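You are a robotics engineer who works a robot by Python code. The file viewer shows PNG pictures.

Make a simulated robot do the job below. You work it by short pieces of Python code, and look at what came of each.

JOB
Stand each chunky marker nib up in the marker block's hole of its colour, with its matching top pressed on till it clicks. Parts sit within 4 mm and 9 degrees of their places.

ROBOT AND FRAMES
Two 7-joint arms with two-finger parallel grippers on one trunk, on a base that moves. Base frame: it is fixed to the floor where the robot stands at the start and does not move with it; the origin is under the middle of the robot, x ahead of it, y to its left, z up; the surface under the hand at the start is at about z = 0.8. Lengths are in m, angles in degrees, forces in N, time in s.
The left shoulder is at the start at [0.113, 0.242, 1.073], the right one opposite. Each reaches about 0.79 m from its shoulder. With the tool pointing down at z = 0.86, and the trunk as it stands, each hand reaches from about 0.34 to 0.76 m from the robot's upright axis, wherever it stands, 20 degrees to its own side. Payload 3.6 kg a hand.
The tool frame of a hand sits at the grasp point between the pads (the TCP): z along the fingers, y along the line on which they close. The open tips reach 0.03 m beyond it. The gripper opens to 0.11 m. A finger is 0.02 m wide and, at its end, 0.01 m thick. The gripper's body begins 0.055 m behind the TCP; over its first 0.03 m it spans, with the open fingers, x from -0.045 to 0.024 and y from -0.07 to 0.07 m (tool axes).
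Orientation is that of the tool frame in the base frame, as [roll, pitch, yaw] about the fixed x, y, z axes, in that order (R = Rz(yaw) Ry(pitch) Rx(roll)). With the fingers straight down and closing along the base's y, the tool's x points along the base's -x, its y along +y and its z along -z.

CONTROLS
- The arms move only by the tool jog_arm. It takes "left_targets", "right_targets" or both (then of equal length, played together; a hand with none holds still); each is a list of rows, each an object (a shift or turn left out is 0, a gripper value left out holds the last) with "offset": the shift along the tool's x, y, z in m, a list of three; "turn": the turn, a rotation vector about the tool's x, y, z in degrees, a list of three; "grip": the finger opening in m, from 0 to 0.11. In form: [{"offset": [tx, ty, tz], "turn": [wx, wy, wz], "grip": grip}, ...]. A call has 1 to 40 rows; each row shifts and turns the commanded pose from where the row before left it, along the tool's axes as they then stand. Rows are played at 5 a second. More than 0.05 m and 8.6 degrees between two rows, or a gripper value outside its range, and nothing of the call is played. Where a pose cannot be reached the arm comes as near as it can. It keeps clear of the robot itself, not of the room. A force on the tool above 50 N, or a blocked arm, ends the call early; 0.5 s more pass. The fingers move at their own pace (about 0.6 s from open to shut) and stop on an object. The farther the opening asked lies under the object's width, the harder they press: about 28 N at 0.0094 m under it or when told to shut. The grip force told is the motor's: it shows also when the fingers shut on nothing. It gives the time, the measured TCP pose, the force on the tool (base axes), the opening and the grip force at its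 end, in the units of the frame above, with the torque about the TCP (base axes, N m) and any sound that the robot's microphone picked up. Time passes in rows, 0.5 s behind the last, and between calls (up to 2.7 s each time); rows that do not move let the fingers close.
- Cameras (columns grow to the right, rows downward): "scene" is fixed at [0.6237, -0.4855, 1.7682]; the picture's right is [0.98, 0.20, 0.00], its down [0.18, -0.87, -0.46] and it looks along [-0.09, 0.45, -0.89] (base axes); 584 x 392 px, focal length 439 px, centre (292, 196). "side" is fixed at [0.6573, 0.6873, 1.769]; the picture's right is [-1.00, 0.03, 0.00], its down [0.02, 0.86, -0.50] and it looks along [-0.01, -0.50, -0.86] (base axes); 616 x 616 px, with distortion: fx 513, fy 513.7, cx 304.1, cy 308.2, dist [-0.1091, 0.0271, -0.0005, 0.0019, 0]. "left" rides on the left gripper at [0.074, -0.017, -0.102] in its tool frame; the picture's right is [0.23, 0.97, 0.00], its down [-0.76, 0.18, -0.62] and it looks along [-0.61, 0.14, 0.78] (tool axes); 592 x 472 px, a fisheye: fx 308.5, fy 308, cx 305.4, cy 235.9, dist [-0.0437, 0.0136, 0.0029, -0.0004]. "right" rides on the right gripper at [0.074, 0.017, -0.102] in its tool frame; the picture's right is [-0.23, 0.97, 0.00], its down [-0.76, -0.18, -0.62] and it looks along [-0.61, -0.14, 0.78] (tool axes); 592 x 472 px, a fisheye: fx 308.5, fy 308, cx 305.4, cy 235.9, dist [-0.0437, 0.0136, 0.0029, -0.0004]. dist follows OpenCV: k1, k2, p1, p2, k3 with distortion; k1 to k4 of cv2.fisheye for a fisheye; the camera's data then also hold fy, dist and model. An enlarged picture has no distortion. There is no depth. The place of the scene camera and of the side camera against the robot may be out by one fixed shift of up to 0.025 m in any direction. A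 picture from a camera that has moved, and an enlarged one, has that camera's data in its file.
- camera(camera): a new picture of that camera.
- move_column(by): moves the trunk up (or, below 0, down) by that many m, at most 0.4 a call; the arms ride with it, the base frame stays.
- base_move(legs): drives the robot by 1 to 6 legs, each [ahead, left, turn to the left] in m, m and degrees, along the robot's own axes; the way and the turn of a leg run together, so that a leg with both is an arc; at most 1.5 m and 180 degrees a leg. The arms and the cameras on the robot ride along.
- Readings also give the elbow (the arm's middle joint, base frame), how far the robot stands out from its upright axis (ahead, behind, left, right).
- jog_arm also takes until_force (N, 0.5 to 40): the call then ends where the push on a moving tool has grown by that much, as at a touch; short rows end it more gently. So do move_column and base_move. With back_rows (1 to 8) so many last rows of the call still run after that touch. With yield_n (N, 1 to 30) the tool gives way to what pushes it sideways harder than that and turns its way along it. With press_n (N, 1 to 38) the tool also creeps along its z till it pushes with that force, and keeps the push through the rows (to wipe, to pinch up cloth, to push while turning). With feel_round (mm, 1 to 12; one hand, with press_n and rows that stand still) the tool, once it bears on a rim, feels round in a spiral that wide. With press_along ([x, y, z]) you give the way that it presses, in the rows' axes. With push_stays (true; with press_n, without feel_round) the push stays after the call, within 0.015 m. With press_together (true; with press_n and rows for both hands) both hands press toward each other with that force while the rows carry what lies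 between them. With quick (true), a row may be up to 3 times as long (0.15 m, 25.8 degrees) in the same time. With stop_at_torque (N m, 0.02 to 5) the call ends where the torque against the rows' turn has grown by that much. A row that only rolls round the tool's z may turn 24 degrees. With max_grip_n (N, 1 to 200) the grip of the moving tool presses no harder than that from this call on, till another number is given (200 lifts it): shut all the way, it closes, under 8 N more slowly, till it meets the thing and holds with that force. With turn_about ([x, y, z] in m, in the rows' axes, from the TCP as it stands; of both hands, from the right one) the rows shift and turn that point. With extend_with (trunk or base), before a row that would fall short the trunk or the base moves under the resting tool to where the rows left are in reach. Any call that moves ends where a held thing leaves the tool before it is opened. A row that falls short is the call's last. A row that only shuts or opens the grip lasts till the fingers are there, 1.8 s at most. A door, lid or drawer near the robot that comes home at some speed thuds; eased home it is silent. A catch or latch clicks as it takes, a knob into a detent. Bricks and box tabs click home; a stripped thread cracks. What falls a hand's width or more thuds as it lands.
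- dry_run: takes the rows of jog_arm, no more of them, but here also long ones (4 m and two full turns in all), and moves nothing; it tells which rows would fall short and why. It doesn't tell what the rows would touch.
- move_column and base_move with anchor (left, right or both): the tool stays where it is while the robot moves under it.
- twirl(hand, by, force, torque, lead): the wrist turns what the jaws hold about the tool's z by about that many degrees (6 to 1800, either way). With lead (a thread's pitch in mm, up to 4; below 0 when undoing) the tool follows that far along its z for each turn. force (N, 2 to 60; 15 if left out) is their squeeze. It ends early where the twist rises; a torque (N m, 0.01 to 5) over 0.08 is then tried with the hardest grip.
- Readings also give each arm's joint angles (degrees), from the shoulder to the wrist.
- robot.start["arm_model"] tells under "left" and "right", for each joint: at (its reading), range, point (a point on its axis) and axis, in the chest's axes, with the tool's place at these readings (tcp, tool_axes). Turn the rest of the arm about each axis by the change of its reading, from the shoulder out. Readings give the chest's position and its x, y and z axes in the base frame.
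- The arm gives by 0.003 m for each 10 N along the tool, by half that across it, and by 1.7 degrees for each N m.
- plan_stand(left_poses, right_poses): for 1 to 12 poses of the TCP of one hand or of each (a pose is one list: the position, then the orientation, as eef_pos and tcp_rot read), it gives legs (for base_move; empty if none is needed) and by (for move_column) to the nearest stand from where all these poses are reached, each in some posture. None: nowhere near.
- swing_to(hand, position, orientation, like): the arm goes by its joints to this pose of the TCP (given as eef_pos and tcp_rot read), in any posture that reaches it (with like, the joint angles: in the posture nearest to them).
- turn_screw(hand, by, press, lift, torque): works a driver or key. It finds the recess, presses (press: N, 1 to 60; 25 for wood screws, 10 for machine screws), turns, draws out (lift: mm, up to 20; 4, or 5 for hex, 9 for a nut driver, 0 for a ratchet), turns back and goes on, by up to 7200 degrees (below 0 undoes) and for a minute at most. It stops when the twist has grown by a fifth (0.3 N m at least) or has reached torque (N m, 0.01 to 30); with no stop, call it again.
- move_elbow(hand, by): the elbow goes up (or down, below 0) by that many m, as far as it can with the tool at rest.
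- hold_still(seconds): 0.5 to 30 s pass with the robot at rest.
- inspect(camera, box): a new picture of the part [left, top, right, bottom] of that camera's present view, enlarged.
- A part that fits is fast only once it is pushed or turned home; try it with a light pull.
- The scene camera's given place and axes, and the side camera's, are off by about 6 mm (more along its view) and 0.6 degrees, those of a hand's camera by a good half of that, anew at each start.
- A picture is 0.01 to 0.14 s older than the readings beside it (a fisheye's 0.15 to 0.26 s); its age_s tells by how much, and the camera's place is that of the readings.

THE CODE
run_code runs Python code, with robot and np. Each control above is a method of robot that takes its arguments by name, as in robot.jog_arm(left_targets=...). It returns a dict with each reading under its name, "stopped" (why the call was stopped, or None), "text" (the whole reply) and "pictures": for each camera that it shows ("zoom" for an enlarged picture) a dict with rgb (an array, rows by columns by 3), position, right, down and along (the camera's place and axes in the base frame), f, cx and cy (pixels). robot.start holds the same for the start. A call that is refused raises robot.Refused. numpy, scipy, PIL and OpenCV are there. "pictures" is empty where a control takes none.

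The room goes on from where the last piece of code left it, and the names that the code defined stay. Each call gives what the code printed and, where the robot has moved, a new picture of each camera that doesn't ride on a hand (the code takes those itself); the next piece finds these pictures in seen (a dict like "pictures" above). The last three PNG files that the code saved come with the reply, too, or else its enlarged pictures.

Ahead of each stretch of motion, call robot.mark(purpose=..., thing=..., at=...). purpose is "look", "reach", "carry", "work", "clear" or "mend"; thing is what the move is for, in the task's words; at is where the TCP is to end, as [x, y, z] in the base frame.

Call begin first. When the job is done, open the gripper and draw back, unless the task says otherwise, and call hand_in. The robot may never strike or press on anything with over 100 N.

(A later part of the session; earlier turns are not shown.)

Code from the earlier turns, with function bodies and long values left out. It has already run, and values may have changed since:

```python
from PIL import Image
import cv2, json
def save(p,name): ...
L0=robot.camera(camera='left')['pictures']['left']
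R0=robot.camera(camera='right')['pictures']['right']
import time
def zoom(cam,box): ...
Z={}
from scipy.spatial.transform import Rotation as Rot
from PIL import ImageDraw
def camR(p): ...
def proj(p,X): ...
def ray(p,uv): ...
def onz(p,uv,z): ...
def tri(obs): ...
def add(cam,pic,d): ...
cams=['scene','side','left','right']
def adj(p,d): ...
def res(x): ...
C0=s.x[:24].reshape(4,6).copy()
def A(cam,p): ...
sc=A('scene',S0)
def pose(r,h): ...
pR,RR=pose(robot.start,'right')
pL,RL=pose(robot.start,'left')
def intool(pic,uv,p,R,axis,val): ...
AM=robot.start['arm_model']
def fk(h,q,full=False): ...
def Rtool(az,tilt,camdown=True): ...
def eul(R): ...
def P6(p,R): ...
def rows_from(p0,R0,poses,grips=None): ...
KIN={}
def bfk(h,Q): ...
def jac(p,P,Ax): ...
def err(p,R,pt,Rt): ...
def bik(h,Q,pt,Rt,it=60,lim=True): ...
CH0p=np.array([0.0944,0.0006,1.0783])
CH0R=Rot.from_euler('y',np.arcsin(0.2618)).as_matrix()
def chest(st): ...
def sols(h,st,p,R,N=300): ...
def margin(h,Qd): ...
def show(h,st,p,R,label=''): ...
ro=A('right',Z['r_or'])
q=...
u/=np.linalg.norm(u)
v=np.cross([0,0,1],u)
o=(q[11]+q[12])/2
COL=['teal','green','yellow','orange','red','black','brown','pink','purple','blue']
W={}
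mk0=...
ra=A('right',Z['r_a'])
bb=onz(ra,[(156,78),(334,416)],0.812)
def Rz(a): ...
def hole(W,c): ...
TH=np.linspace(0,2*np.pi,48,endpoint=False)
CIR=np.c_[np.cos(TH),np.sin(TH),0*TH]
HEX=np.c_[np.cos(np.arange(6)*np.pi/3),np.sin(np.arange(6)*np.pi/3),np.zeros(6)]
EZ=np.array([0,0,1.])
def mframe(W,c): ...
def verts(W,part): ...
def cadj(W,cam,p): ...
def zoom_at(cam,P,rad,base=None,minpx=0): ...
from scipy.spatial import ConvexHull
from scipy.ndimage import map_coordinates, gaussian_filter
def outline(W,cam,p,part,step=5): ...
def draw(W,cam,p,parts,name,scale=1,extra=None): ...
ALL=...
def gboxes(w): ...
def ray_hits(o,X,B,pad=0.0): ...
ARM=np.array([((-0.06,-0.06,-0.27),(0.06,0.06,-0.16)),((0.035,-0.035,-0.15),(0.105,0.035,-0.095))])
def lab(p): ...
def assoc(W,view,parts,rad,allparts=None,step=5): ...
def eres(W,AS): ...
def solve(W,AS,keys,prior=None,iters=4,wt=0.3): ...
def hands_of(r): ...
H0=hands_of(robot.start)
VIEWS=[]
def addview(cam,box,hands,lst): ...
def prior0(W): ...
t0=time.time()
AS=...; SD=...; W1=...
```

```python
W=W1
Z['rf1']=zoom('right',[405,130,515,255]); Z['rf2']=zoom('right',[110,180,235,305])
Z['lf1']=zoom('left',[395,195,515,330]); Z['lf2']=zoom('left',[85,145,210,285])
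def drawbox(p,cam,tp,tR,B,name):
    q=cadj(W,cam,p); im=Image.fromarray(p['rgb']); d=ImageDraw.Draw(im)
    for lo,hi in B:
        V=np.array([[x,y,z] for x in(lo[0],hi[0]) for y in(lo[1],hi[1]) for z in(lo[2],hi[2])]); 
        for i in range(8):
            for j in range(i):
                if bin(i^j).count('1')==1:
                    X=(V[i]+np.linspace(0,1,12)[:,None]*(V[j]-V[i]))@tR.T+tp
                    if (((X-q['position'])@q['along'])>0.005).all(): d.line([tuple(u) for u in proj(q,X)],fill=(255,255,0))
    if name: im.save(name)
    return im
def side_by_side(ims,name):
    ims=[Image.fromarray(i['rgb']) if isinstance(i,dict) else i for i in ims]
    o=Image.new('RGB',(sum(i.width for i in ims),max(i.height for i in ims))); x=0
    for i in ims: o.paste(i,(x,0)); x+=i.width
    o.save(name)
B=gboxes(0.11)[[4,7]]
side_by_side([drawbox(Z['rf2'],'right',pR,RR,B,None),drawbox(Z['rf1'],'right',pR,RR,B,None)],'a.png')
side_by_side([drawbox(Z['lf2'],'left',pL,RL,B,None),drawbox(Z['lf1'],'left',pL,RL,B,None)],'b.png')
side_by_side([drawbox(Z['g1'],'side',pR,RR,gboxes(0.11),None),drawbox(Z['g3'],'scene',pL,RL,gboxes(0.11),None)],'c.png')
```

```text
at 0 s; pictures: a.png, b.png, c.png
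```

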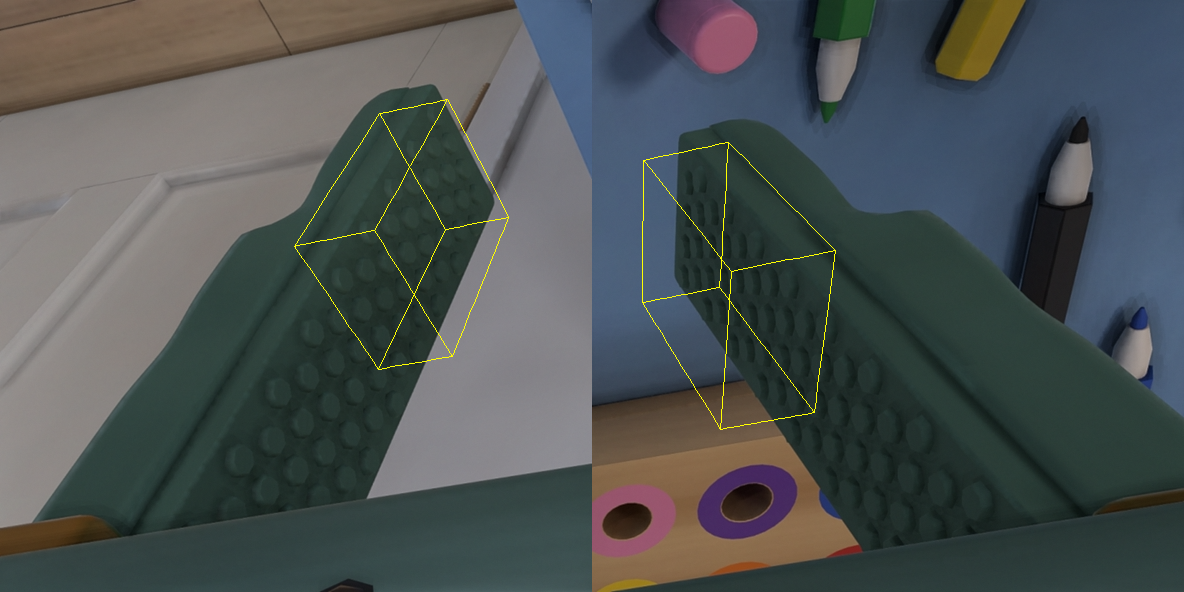

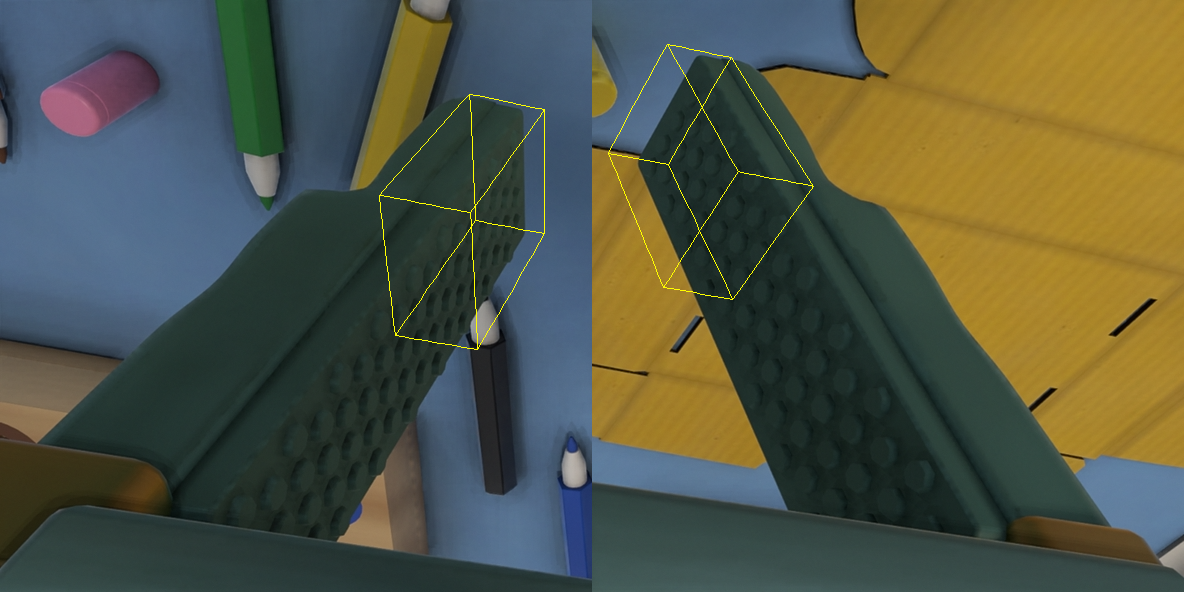

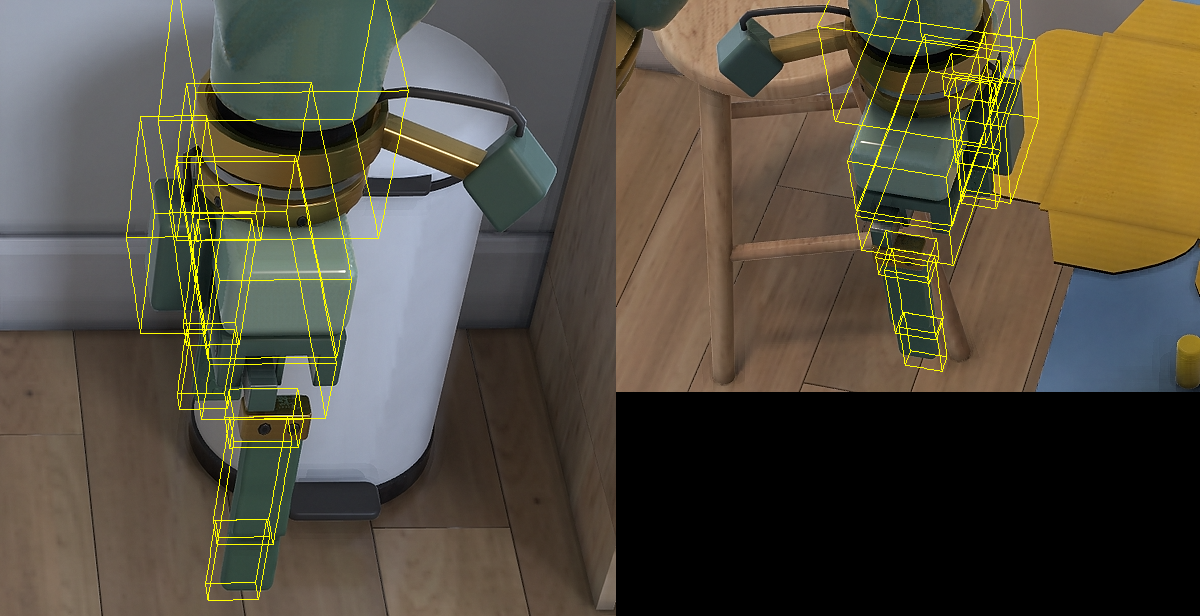

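```python
def best(h,st,p,R,br,N=200):
    Qd,P=sols(h,st,p,R,N); m=(np.sign(Qd[:,5])==br)&(P[:,3,2]>0.95)&(Qd[:,2]<20)
    if not m.any(): return '   --'
    q=Qd[m]; mg=margin(h,q); i=np.argmax(mg); return f"{mg[i]:3.0f} {q[i].round().astype(int).tolist()} ez {P[m][i,3,2]:.2f}"
for st in [(0,0,0),(0.1,-0.07,0)]:
    print(st)
    for a in (20,30,40):
        for nm,p in (('pink',[0.50,-0.36,0.835]),('purple',[0.70,-0.326,0.835]),('green',[0.51,-0.073,0.835])):
            print(' pick',nm,a,'+camup',best('right',st,p,Rtool(180,a,True),1),'| -camdn',best('right',st,p,Rtool(180,a,False),-1))
    for az in (-15,0,15,30):
        for nm,p in (('orange',[0.71,-0.106,0.90]),('black',[0.66,-0.24,0.90])):
            print(' place',nm,az,'+camup',best('right',st,p,Rtool(az,58,False),1),'| -camdn',best('right',st,p,Rtool(az,58,True),-1))
```

```text
(0, 0, 0)
 pick pink 20 +camup  45 [105, 56, -101, 88, -119, 118, -8] ez 1.07 | -camdn  23 [99, 57, -92, 88, 141, -124, 75] ez 1.05
 pick purple 20 +camup    -- | -camdn    --
 pick green 20 +camup  42 [98, 19, -90, 81, -118, 118, 23] ez 1.04 | -camdn  24 [89, 18, -77, 81, 140, -132, 112] ez 1.00
 pick pink 30 +camup  38 [108, 50, -108, 78, -116, 126, -18] ez 1.07 | -camdn  11 [104, 51, -102, 78, 153, -131, 75] ez 1.06
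 pick purple 30 +camup    -- | -camdn    --
 pick green 30 +camup  38 [99, 15, -94, 70, -113, 124, 13] ez 1.04 | -camdn  11 [92, 14, -81, 70, 153, -136, 110] ez 1.01
 pick pink 40 +camup  29 [109, 43, -117, 68, -114, 135, -29] ez 1.08 | -camdn    --
 pick purple 40 +camup    -- | -camdn    --
 pick green 40 +camup  33 [101, 10, -102, 58, -105, 131, 1] ez 1.04 | -camdn   1 [119, -3, -146, 58, -163, -109, 65] ez 1.12
 place orange -15 +camup  13 [125, 7, -134, 85, -151, 72, 97] ez 1.16 | -camdn  42 [96, 19, -90, 85, 53, -97, 118] ez 1.02
 place black -15 +camup   1 [74, 41, -63, 108, 163, 100, 41] ez 0.95 | -camdn  36 [107, 44, -106, 108, 52, -87, 123] ez 1.07
 place orange 0 +camup   7 [127, 13, -137, 91, -157, 56, 100] ez 1.17 | -camdn  49 [98, 26, -93, 91, 48, -78, 104] ez 1.03
 place black 0 +camup    -- | -camdn  34 [112, 50, -112, 110, 43, -65, 108] ez 1.09
 place orange 15 +camup   3 [122, 24, -129, 93, -161, 43, 89] ez 1.14 | -camdn  51 [98, 32, -94, 93, 46, -58, 85] ez 1.04
 place black 15 +camup   5 [88, 57, -82, 108, -159, 52, 43] ez 1.02 | -camdn  36 [110, 56, -109, 108, 42, -44, 84] ez 1.08
 place orange 30 +camup  19 [99, 36, -95, 90, -145, 38, 39] ez 1.04 | -camdn  54 [97, 36, -91, 90, 56, -40, 57] ez 1.03
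 place black 30 +camup  34 [92, 60, -86, 103, -130, 33, 19] ez 1.03 | -camdn  41 [104, 59, -101, 103, 63, -27, 43] ez 1.06
(0.1, -0.07, 0)
 pick pink 20 +camup  26 [118, 61, -118, 118, -107, 102, 21] ez 1.10 | -camdn  26 [119, 61, -118, 118, 136, -102, 84] ez 1.10
 pick purple 20 +camup  43 [105, 28, -104, 57, -113, 118, -12] ez 1.07 | -camdn  25 [93, 28, -77, 57, 139, -138, 82] ez 1.02
 pick green 20 +camup  37 [94, 14, -88, 98, -118, 114, 47] ez 1.01 | -camdn  28 [92, 14, -85, 98, 136, -117, 124] ez 1.00
 pick pink 30 +camup  34 [108, 58, -108, 110, -109, 116, 11] ez 1.07 | -camdn  16 [115, 57, -117, 110, 148, -110, 84] ez 1.09
 pick purple 30 +camup  32 [105, 18, -114, 38, -110, 132, -31] ez 1.06 | -camdn  11 [95, 19, -81, 38, 153, -152, 83] ez 1.03
 pick green 30 +camup  35 [94, 12, -90, 90, -109, 115, 41] ez 1.02 | -camdn  17 [90, 12, -85, 90, 147, -122, 122] ez 1.00
 pick pink 40 +camup  38 [105, 54, -106, 102, -109, 126, 3] ez 1.06 | -camdn   5 [114, 52, -119, 102, 159, -118, 84] ez 1.09
 pick purple 40 +camup    -- | -camdn    --
 pick green 40 +camup  33 [93, 10, -90, 82, -105, 122, 32] ez 1.01 | -camdn   6 [88, 10, -84, 82, 158, -129, 122] ez 0.99
 place orange -15 +camup  22 [82, 12, -78, 101, 142, 131, 38] ez 0.96 | -camdn  34 [86, 12, -82, 101, 60, -130, 137] ez 0.98
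 place black -15 +camup  17 [79, 38, -77, 127, 146, 130, 41] ez 0.96 | -camdn  17 [117, 34, -119, 127, 67, -111, 154] ez 1.12
 place orange 0 +camup   8 [81, 19, -77, 108, 156, 111, 42] ez 0.96 | -camdn  36 [105, 19, -104, 108, 58, -100, 131] ez 1.07
 place black 0 +camup   2 [75, 46, -73, 131, 162, 105, 44] ez 0.96 | -camdn  13 [128, 37, -132, 131, 48, -86, 143] ez 1.16
 place orange 15 +camup    -- | -camdn  32 [112, 24, -112, 112, 47, -75, 119] ez 1.10
 place black 15 +camup    -- | -camdn  13 [127, 47, -131, 131, 34, -65, 122] ez 1.14
 place orange 30 +camup    -- | -camdn  32 [113, 31, -113, 112, 39, -53, 102] ez 1.10
 place black 30 +camup   3 [63, 57, -56, 128, -161, 61, 25] ez 0.96 | -camdn  16 [126, 55, -131, 128, 26, -41, 101] ez 1.13
at 0 s; pictures: none, as the robot has not moved
```

```python
# rescale-consistent refit with round sizes as priors
def prior1(W):
    return np.r_[prior0(W),(W['bdim'][1:3]-[0.05,0.045])/0.00005]
W,r,SD=solve(W,AS,list(W.keys()),prior1,iters=2)
for k in ['zt','blk','bdim','mdim','cdim','cam_left','cam_right','cam_scene','cam_side']: print(k,W[k].round(4))
LT=0.030
def boxpts(B,sp=0.004):
    out=[]
    for lo,hi in B:
        g=[np.linspace(lo[i],hi[i],max(2,int(np.ceil((hi[i]-lo[i])/sp))+1)) for i in range(3)]
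        G=np.stack(np.meshgrid(*g,indexing='ij'),-1).reshape(-1,3); out.append(G[((G==lo)|(G==hi)).any(1)])
    return np.concatenate(out)
def cylpts(r,z0,z1,n=5): return np.concatenate([CIR[::2]*r+EZ*z for z in np.linspace(z0,z1,n)])
_gp={}
def gpts(h,w):
    key=(h,round(w,3))
    if key not in _gp:
        B=gboxes(w); sy=0.017 if h=='right' else -0.017
        fw=np.array([-0.61,-0.14*np.sign(sy),0.78]); rt=np.array([-0.23*np.sign(sy),0.97,0]); dn=np.cross(fw,rt)
        camb=boxpts(np.array([((-0.017,-0.017,-0.034),(0.017,0.017,0.002))]),0.008)@np.stack([rt,dn,fw])+[0.074,sy,-0.102]
        stalk=np.linspace([0.035,0,-0.135],[0.08,sy,-0.12],6)
        _gp[key]={'fing':boxpts(B[4:],0.004),'body':np.concatenate([boxpts(B[:3],0.008),cylpts(0.038,-0.16,-0.106),cylpts(0.045,-0.23,-0.16)]),'cam':np.concatenate([camb,stalk])}
    return _gp[key]
def sdbox(X,c,half,yaw=0):
    q=np.abs((X-c)@Rz(yaw))-half; return np.linalg.norm(np.maximum(q,0),axis=1)+np.minimum(q.max(1),0)
def sdcyl(X,o,n,L,r):
    d=X-o; s=d@n; rr=np.linalg.norm(d-s[:,None]*n,axis=1); q=np.c_[rr-r,np.abs(s-L/2)-L/2]; return np.linalg.norm(np.maximum(q,0),axis=1)+np.minimum(q.max(1),0)
WALL=[0.8355,0.0135]
def scene_sd(X,skip=()):
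    zt=W['zt'][0]; D={}
    D['table']=sdbox(X,np.array([0.62,0.4,zt-0.03]),np.array([0.24,0.8,0.03]))
    D['wall']=WALL[0]+WALL[1]*X[:,1]-X[:,0]
    D['block']=sdbox(X,np.array([W['blk'][0],W['blk'][1],zt+0.02]),np.array([0.055,0.12,0.02]),W['blk'][2])
    D['tray']=sdbox(X,np.array([0.593,0.187,zt+0.012]),np.array([0.175,0.073,0.014]),-0.025)
    D['card']=sdbox(X,np.array([0.40,0.55,zt]),np.array([0.10,0.17,0.004]))
    for c in COL:
        if 'm_'+c not in skip:
            o,R=mframe(W,c); D['m_'+c]=np.minimum(sdcyl(X,o,R[:,2],0.095,0.0087),sdcyl(X,o,R[:,2],0.125,0.0058))
        if 'c_'+c not in skip:
            m=W['c_'+c]; D['c_'+c]=sdcyl(X,np.array([m[0],m[1],zt if len(m)==2 else m[2]]),EZ,0.037,0.009)
    return {k:v for k,v in D.items() if k not in skip}
def clearance(h,poses,ws,skip=(),held=None,thr=0.015,sub=3):
    res={}; ws=np.broadcast_to(ws,len(poses)); seq=[]
    for i in range(len(poses)):
        if i==0: seq.append((poses[0][0],poses[0][1],ws[0],0)); continue
        rv=Rot.from_matrix(poses[i][1]@poses[i-1][1].T).as_rotvec()
        for t in np.arange(1,sub+1)/sub: seq.append((poses[i-1][0]*(1-t)+poses[i][0]*t,Rot.from_rotvec(rv*t).as_matrix()@poses[i-1][1],ws[i-1]*(1-t)+ws[i]*t,i-1+t))
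    for p,R,w,i in seq:
        G=dict(gpts(h,w))
        if held is not None: G['held']=held
        for g,X in G.items():
            for k,v in scene_sd(X@R.T+p,skip).items():
                m=v.min()
                if m<res.get((g,k),(thr,))[0]: res[(g,k)]=(m,i)
    return {f'{g}-{k}':(round(float(m)*1000,1),round(float(i),1)) for (g,k),(m,i) in sorted(res.items(),key=lambda x:x[1][0])}
def path(p0,R0,keys,v=0.2,w=38,ramp=0.6,n=None):
    """keys: (p,R[,dict(v,ov)]); each leg eases in and out, and overlaps the one before"""
    segs=[]; p=np.array(p0,float); R=R0; tend=0; pr=0
    for k in keys:
        o=k[2] if len(k)>2 else {}; p1=np.array(k[0],float); R1=k[1] if k[1] is not None else R
        dp=p1-p; rv=Rot.from_matrix(R1@R.T).as_rotvec() if 'rv' not in o else np.array(o['rv'])
        T=max(np.linalg.norm(dp)/o.get('v',v),np.degrees(np.linalg.norm(rv))/w,0.15); rp=min(o.get('ramp',ramp),max(T,0.3)); T=max(T,rp)
        ts=max(0,tend-o.get('ov',1.0)*min(rp,pr)); segs.append((ts,T,rp,dp,rv)); tend=ts+T+rp; pr=rp; p=p1; R=R1
    def S(t,T,rp):
        F=lambda x: np.where(x<=0,0,np.where(x<rp,x*x/(2*rp),x-rp/2)); return (F(t)-F(t-T))/T
    N=n or max(2,int(np.ceil(tend/0.2)))
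    while True:
        out=[]
        for t in np.arange(1,N+1)*tend/N:
            p=np.array(p0,float); R=R0
            for ts,T,rp,dp,rv in segs: s=float(S(t-ts,T,rp)); p=p+dp*s; R=Rot.from_rotvec(rv*s).as_matrix()@R
            out.append((p,R))
        rows=rows_from(p0,R0,out)
        if max(np.linalg.norm(r['offset']) for r in rows)<0.0495 and max(np.linalg.norm(r['turn']) for r in rows)<8.5: return out
        N+=1
def simarm(h,st,q0,poses,cp=None):
    """rough guess of the arm along a path"""
    cp,cR=cp or chest(st); q=np.radians(np.array(q0,float))[None]; lo,hi=KIN[h]['rng'].T; Qs=[];Ps=[];Es=[]
    for p,R in poses:
        pt=cR.T@(p-cp); Rt=cR.T@R
        for k in range(3):
            q,e,P=bik(h,q,pt,Rt,it=5); pp,_,P,Ax=bfk(h,q); J=jac(pp,P,Ax)[0]; nv=np.linalg.svd(J)[2][-1]
            g=np.exp(-(q[0]-lo)/0.15)-np.exp(-(hi-q[0])/0.15); q=q+nv*np.clip(0.15*(g@nv),-0.03,0.03)
        q,e,P=bik(h,q,pt,Rt,it=10); Qs.append(np.degrees(q[0])); Ps.append(P[0]@cR.T+cp); Es.append(e[0])
    return np.array(Qs),np.array(Ps),np.array(Es)
def grasp_marker(c,a,sg=0.07,camup=True,clear=0.0015):
    o,Rm=mframe(W,c); n=Rm[:,2]; az=np.degrees(np.arctan2(-n[1],-n[0])); R=Rtool(az,a,not camup); ar=np.radians(a)
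    hz=W['zt'][0]+clear+LT*np.cos(ar)+0.01*np.sin(ar); g=o+n*sg
    return g-R[:,2]*(hz-g[2])/np.cos(ar),R
pg,Rg=grasp_marker('orange',30); print(pg,eul(Rg))
ph=pg+np.array([0,0,0.075])
Qd,P=sols('right',(0,0,0),ph,Rg,400); m=(Qd[:,5]<0)&(P[:,3,2]>1.03)&(Qd[:,2]<0); i=np.argmax(margin('right',Qd[m])); qh=Qd[m][i]; print(qh.round(),P[m][i,3])
q0=np.array(AM['right']['at']); Q=np.radians(q0+np.linspace(0,1,21)[:,None]*(qh-q0)); p,R,P,Ax=bfk('right',Q); pw=p@CH0R.T+CH0p; Rw=CH0R@R
print(pw[::2].round(3)); print(clearance('right',list(zip(pw,Rw)),0.11,thr=0.08))
```

```text
zt [0.805]
blk [ 0.7082 -0.1499 -0.0122]
bdim [0.0399 0.05   0.045  0.0184 0.0548 0.1195]
mdim [0.0087 0.0948 0.1246 0.0058]
cdim [0.009  0.0369]
cam_left [ 0.0008 -0.0015  0.0009  0.0008 -0.0039  0.0041]
cam_right [-0.0003  0.002  -0.0007 -0.0015  0.0015 -0.0034]
cam_scene [-0.0081 -0.0097 -0.0031 -0.0024  0.0031  0.0065]
cam_side [-0.0066  0.0002 -0.0072  0.0038  0.0071 -0.0019]
[ 0.52745635 -0.24166602  0.83743841] [np.float64(180.0), np.float64(-29.999999999999993), np.float64(175.8938595631765)]
Traceback (most recent call last):
  File "code21", line 93, in <module>
    Qd,P=sols('right',(0,0,0),ph,Rg,400); m=(Qd[:,5]<0)&(P[:,3,2]>1.03)&(Qd[:,2]<0); i=np.argmax(margin('right',Qd[m])); qh=Qd[m][i]; print(qh.round(),P[m][i,3])
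                                                                                       ~~~~~~~~~^^^^^^^^^^^^^^^^^^^^^^^
ValueError: attempt to get argmax of an empty sequence
at 0 s; pictures: none, as the robot has not moved
```

```python
for st in [(0,0,0),(0.06,-0.04,0),(0.11,-0.07,0)]:
    print(st)
    for c in ('orange','green'):
      for a in (20,25,30):
        pg,Rg=grasp_marker(c,a)
        print(' ',c,a,best('right',st,pg,Rg,-1),'| +4cm',best('right',st,pg+0.04*EZ,Rg,-1))
print('chest outline', [intool(sc,[uv],np.zeros(3),np.eye(3),1,yy)[0].round(3).tolist() for uv in [(165,150),(164,120),(161,80),(159,55)] for yy in (0.0,0.05)])
```

```text
(0, 0, 0)
  orange 20  22 [95, 42, -86, 86, 142, -125, 94] ez 1.03 | +4cm  15 [105, 42, -93, 87, 149, -124, 94] ez 1.07
  orange 25  15 [97, 39, -88, 80, 149, -129, 93] ez 1.04 | +4cm   9 [106, 40, -96, 82, 155, -128, 93] ez 1.07
  orange 30   9 [97, 36, -91, 74, 155, -134, 93] ez 1.04 | +4cm   2 [105, 37, -96, 76, 162, -134, 94] ez 1.07
  green 20  24 [90, 19, -79, 82, 140, -129, 113] ez 1.00 | +4cm  17 [98, 20, -83, 83, 147, -127, 114] ez 1.04
  green 25  18 [91, 17, -79, 77, 146, -132, 113] ez 1.00 | +4cm  11 [99, 18, -85, 78, 153, -130, 112] ez 1.04
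  green 30  12 [90, 15, -78, 70, 152, -138, 114] ez 1.00 | +4cm   5 [98, 16, -84, 72, 159, -135, 113] ez 1.04
(0.06, -0.04, 0)
  orange 20  24 [102, 44, -96, 103, 140, -112, 99] ez 1.06 | +4cm  17 [111, 44, -101, 104, 147, -112, 99] ez 1.09
  orange 25  18 [100, 42, -94, 98, 146, -118, 100] ez 1.05 | +4cm  11 [109, 42, -100, 99, 153, -117, 99] ez 1.09
  orange 30  12 [100, 40, -95, 93, 152, -121, 99] ez 1.05 | +4cm   5 [109, 40, -101, 94, 159, -121, 99] ez 1.08
  green 20  26 [92, 18, -84, 94, 138, -119, 121] ez 1.01 | +4cm  19 [102, 18, -89, 95, 145, -114, 119] ez 1.06
  green 25  21 [91, 17, -82, 90, 143, -124, 121] ez 1.00 | +4cm  14 [98, 17, -85, 91, 150, -122, 121] ez 1.04
  green 30  15 [90, 15, -82, 85, 149, -127, 120] ez 1.00 | +4cm   9 [97, 16, -84, 86, 155, -126, 121] ez 1.03
(0.11, -0.07, 0)
  orange 20  27 [106, 43, -102, 114, 137, -102, 105] ez 1.07 | +4cm  20 [114, 43, -104, 115, 144, -103, 105] ez 1.11
  orange 25  21 [104, 42, -101, 110, 143, -107, 104] ez 1.06 | +4cm  14 [113, 42, -104, 111, 150, -107, 104] ez 1.10
  orange 30  15 [102, 41, -99, 105, 149, -111, 103] ez 1.05 | +4cm   9 [110, 41, -103, 107, 155, -112, 104] ez 1.09
  green 20  28 [94, 15, -88, 102, 136, -112, 127] ez 1.01 | +4cm  22 [99, 15, -86, 103, 142, -113, 129] ez 1.04
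  green 25  23 [91, 14, -85, 98, 141, -116, 126] ez 1.00 | +4cm  17 [98, 15, -86, 99, 147, -116, 127] ez 1.04
  green 30  18 [89, 14, -83, 94, 146, -121, 126] ez 0.99 | +4cm  12 [96, 14, -84, 95, 152, -120, 127] ez 1.02
chest outline [[0.197, 0.0, 0.878], [0.155, 0.05, 0.789], [0.229, 0.0, 1.005], [0.19, 0.05, 0.928], [0.258, 0.0, 1.134], [0.223, 0.05, 1.071], [0.273, -0.0, 1.2], [0.239, 0.05, 1.143]]
at 0 s; pictures: none, as the robot has not moved
```

```python
pg,Rg=grasp_marker('orange',25); o,Rm=mframe(W,'orange'); azo=np.degrees(np.arctan2(-Rm[1,2],-Rm[0,2]))
ph=pg+np.array([0,0,0.075]); Rh=Rtool(azo,12,False)
Qd,P=sols('right',(0,0,0),ph,Rh,400); m=(Qd[:,5]<0)&(P[:,3,2]>1.03)&(Qd[:,2]<0); i=np.argmax(margin('right',Qd[m])); qh=Qd[m][i]; print(qh.round(),P[m][i,3])
q0=np.array(AM['right']['at']); Q=np.radians(q0+np.linspace(0,1,21)[:,None]*(qh-q0)); p,R,P,Ax=bfk('right',Q); pw=p@CH0R.T+CH0p; Rw=CH0R@R
print(pw[::2].round(3)); print(Rw[::2,:,2].round(2)); print(clearance('right',list(zip(pw,Rw)),0.11,thr=0.08))
```

```text
[ 112.   45.  -95.   94.  145. -120.   94.] [ 0.35257642 -0.44157562  1.09798138]
[[ 0.453 -0.256  1.07 ]
 [ 0.455 -0.188  1.07 ]
 [ 0.46  -0.12   1.101]
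 [ 0.486 -0.074  1.157]
 [ 0.544 -0.065  1.205]
 [ 0.619 -0.092  1.214]
 [ 0.681 -0.136  1.167]
 [ 0.7   -0.179  1.082]
 [ 0.666 -0.209  0.993]
 [ 0.597 -0.227  0.933]
 [ 0.525 -0.241  0.913]]
[[ 0.   -0.   -1.  ]
 [-0.06  0.35 -0.93]
 [-0.11  0.71 -0.7 ]
 [-0.04  0.94 -0.33]
 [ 0.2   0.98  0.  ]
 [ 0.53  0.84  0.13]
 [ 0.8   0.6  -0.03]
 [ 0.85  0.36 -0.39]
 [ 0.62  0.2  -0.76]
 [ 0.21  0.1  -0.97]
 [-0.21  0.01 -0.98]]
{'fing-c_brown': (39.5, 20.0), 'fing-c_green': (54.9, 18.7), 'fing-m_brown': (61.1, 20.0), 'fing-c_pink': (63.6, 20.0), 'fing-block': (65.3, 18.0), 'fing-wall': (72.4, 14.0), 'fing-table': (76.5, 20.0), 'fing-m_orange': (78.1, 19.7), 'fing-m_pink': (79.6, 20.0)}
at 0 s; pictures: none, as the robot has not moved
```

```python
robot.mark(purpose='reach',thing='orange marker',at=[float(v) for v in pg])
try:
    r=robot.swing_to(hand='right',position=[float(v) for v in ph],orientation=[float(v) for v in eul(Rh)],like=[float(v) for v in qh]); print(r['text'])
    LAST=r
    pic=robot.camera(camera='right')['pictures']['right']; save(pic,'a.png')
    p_,R_=pose(r,'right'); print('cmd',ph,'meas',p_,'cam in tool',R_.T@(pic['position']-p_), Rh.T@(pic['position']-ph))
except robot.Refused as e: print('refused',e)
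```

```text
clock: 5.8
left_eef_pos: [0.3841, 0.1494, 1.0639]
left_tcp_rot: [180.0, -0.1, 179.9]
left_contact_force: [-0.2, -0.2, -0.7]
left_moment: [-0.03, -0.02, -0.01]
left_gripper_width: 0.1099
left_gripper_force: 0.1
left_joint angles: [143.6, 42.0, -95.7, 123.1, 161.6, -112.0, 116.7]
left_elbow: [0.3107, 0.4275, 1.2308]
right_eef_pos: [0.5258, -0.2415, 0.9122]
right_tcp_rot: [-179.9, -12.3, 176.0]
right_contact_force: [0.0, 0.3, 0.0]
right_moment: [0.03, 0.01, 0.01]
right_gripper_width: 0.1098
right_gripper_force: 0.1
right_joint angles: [112.1, 44.8, -95.9, 93.8, 144.6, -118.4, 93.1]
right_elbow: [0.3522, -0.4428, 1.1038]
trunk travel left (down, up): [-0.192, 0.572]
robot x, y, heading: [0.0027, 0.0013, 0.1]
stands out: [0.62, 0.27, 0.493, 0.51]
chest position: [0.0954, -0.0005, 1.0797]
chest axes: [[0.9656, 0.0, -0.2599], [0.0, 1.0, 0.0], [0.2599, 0.0, 0.9656]]
cmd [ 0.52489226 -0.24148195  0.91287307] meas [ 0.5258 -0.2415  0.9122] cam in tool [ 0.07457644  0.01707889 -0.10065265] [ 0.07305291  0.01720622 -0.10053532]
at 6 s; pictures: scene, side, a.png
```

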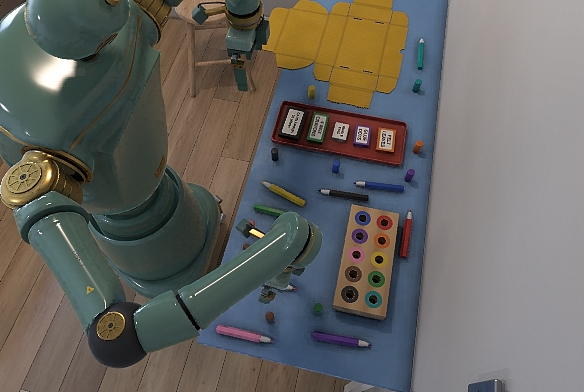

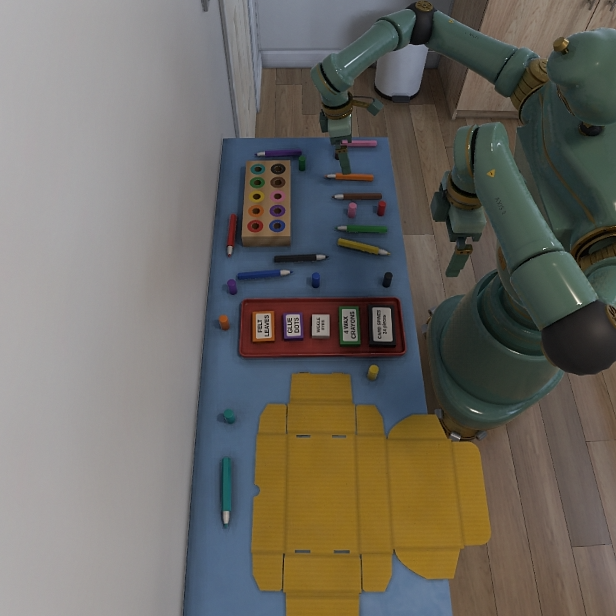

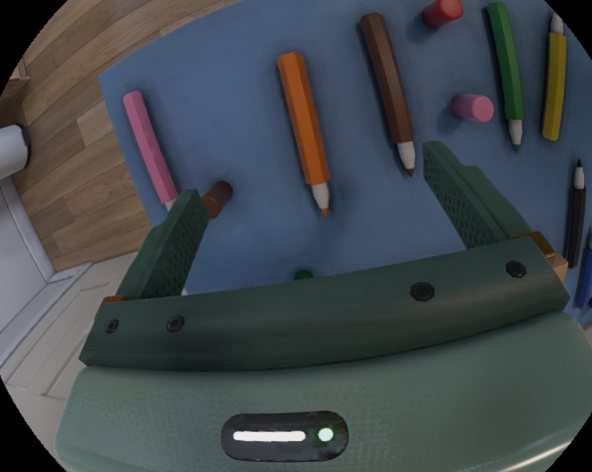

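```python
print('cam axes in tool now',(camR(pic)@R_).round(4),'\nbefore',(camR(R0)@RR).round(4))
pl=robot.camera(camera='left')['pictures']['left']; print(pl['position'],L0['position'],(camR(pl)-camR(L0)).round(4))
H1=hands_of(LAST); V1=[]
for b in ([255,40,365,225],[345,5,445,185],[115,80,245,230],[410,0,540,160]): addview('right',b,H1,V1)
W['d1']=np.zeros(6)
for v in V1: v['dk']='d1'
AS1=[a for v in V1 for a in assoc(W,v,ALL,25,step=7)]
W2,r,SD=solve(W,AS1,['d1'],iters=4); print(W2['d1'].round(4),np.median(np.abs(r)))
def assoc_d(W,v,parts,rad,**kw):
    if v.get('dk') in W:
        W_=dict(W); q=adj(cadj(W,v['cam'],v['pic']),W[v['dk']]); lab(v['pic']); q['lab']=v['pic']['lab']; W_['cam_'+v['cam']]=np.zeros(6)
        out=assoc(W_,dict(v,pic=q),parts,rad,**kw)
        for a in out: a['view']=v
        return out
    return assoc(W,v,parts,rad,**kw)
AS1=[a for v in V1 for a in assoc_d(W2,v,ALL,5,step=7)]
W2,r,SD=solve(W2,AS1,['d1'],iters=3); print(W2['d1'].round(4),np.median(np.abs(r)))
side_by_side([draw(W,'right',V1[0]['pic'],ALL,None),draw(W,'right',V1[1]['pic'],ALL,None)],'a.png')
Z['g4']=zoom('side',[290,80,393,183]); Z['g5']=zoom('scene',[225,220,325,310])
side_by_side([drawbox(Z['g4'],'side',p_,R_,gboxes(0.11)[4:],None),drawbox(Z['g5'],'scene',p_,R_,gboxes(0.11)[4:],None)],'b.png')
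```

```text
cam axes in tool now [[-0.2293  0.9734 -0.0011]
 [-0.7596 -0.1797 -0.6251]
 [-0.6086 -0.1424  0.7806]] 
before [[-0.2266  0.974  -0.0014]
 [-0.7624 -0.1783 -0.6221]
 [-0.6061 -0.1398  0.7829]]
[0.3098 0.1331 1.1666] [0.3094 0.1316 1.1668] [[ 0.0011  0.0002 -0.0006]
 [ 0.0022 -0.0001 -0.0026]
 [-0.0023 -0.0017 -0.0021]]
[-0.0008 -0.0019 -0.0002  0.0019 -0.0016  0.0008] 0.12374725766136851
[-0.0008 -0.0019 -0.0002  0.0019 -0.0018  0.0008] 0.11171066035083743
at 6 s; pictures: a.png, b.png
```

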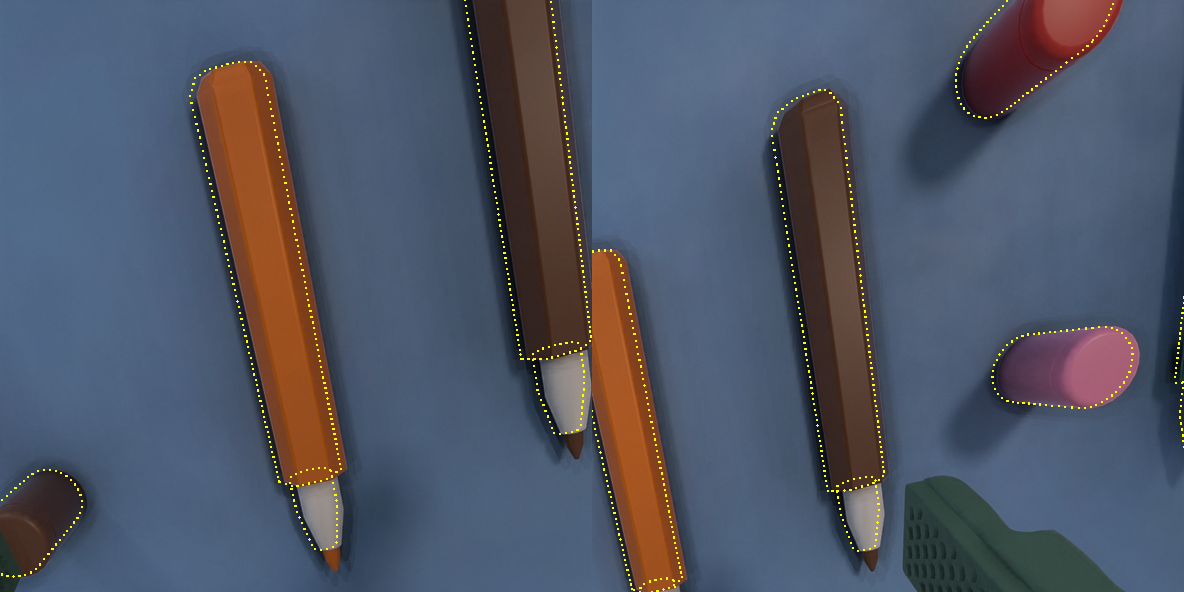

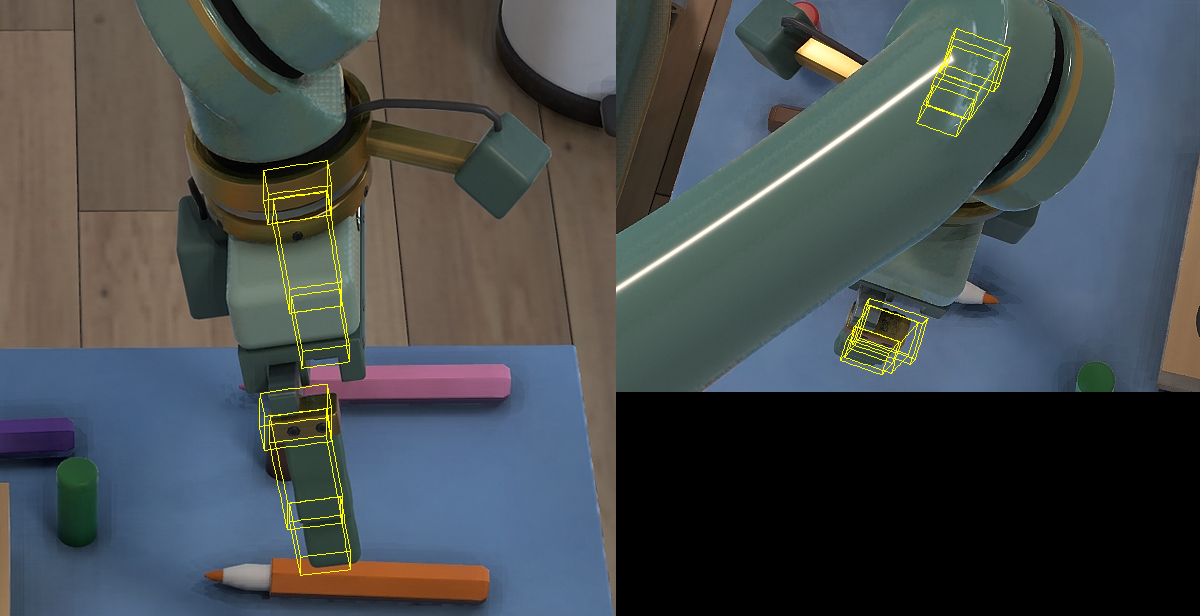

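```python
Z['rs1']=zoom('right',[70,285,200,375]); Z['rs2']=zoom('right',[400,225,580,325])
Z['ls1']=zoom('left',[45,255,230,360]); Z['ls2']=zoom('left',[425,310,545,400])
side_by_side([Z['rs1'],Z['rs2']],'a.png'); side_by_side([Z['ls1'],Z['ls2']],'b.png')
def dark_c(p,uv,rad):
    g=p['rgb'].astype(float); x,y=uv; sub=g[int(y-rad):int(y+rad),int(x-rad):int(x+rad)]
    return sub
side_by_side([Image.fromarray(Z['g4']['rgb'][330:590,220:400]).resize((540,780),Image.LANCZOS),Image.fromarray(Z['g5']['rgb'][250:390,180:360]).resize((540,420),Image.LANCZOS)],'c.png')
```

```text
at 6 s; pictures: a.png, b.png, c.png
```

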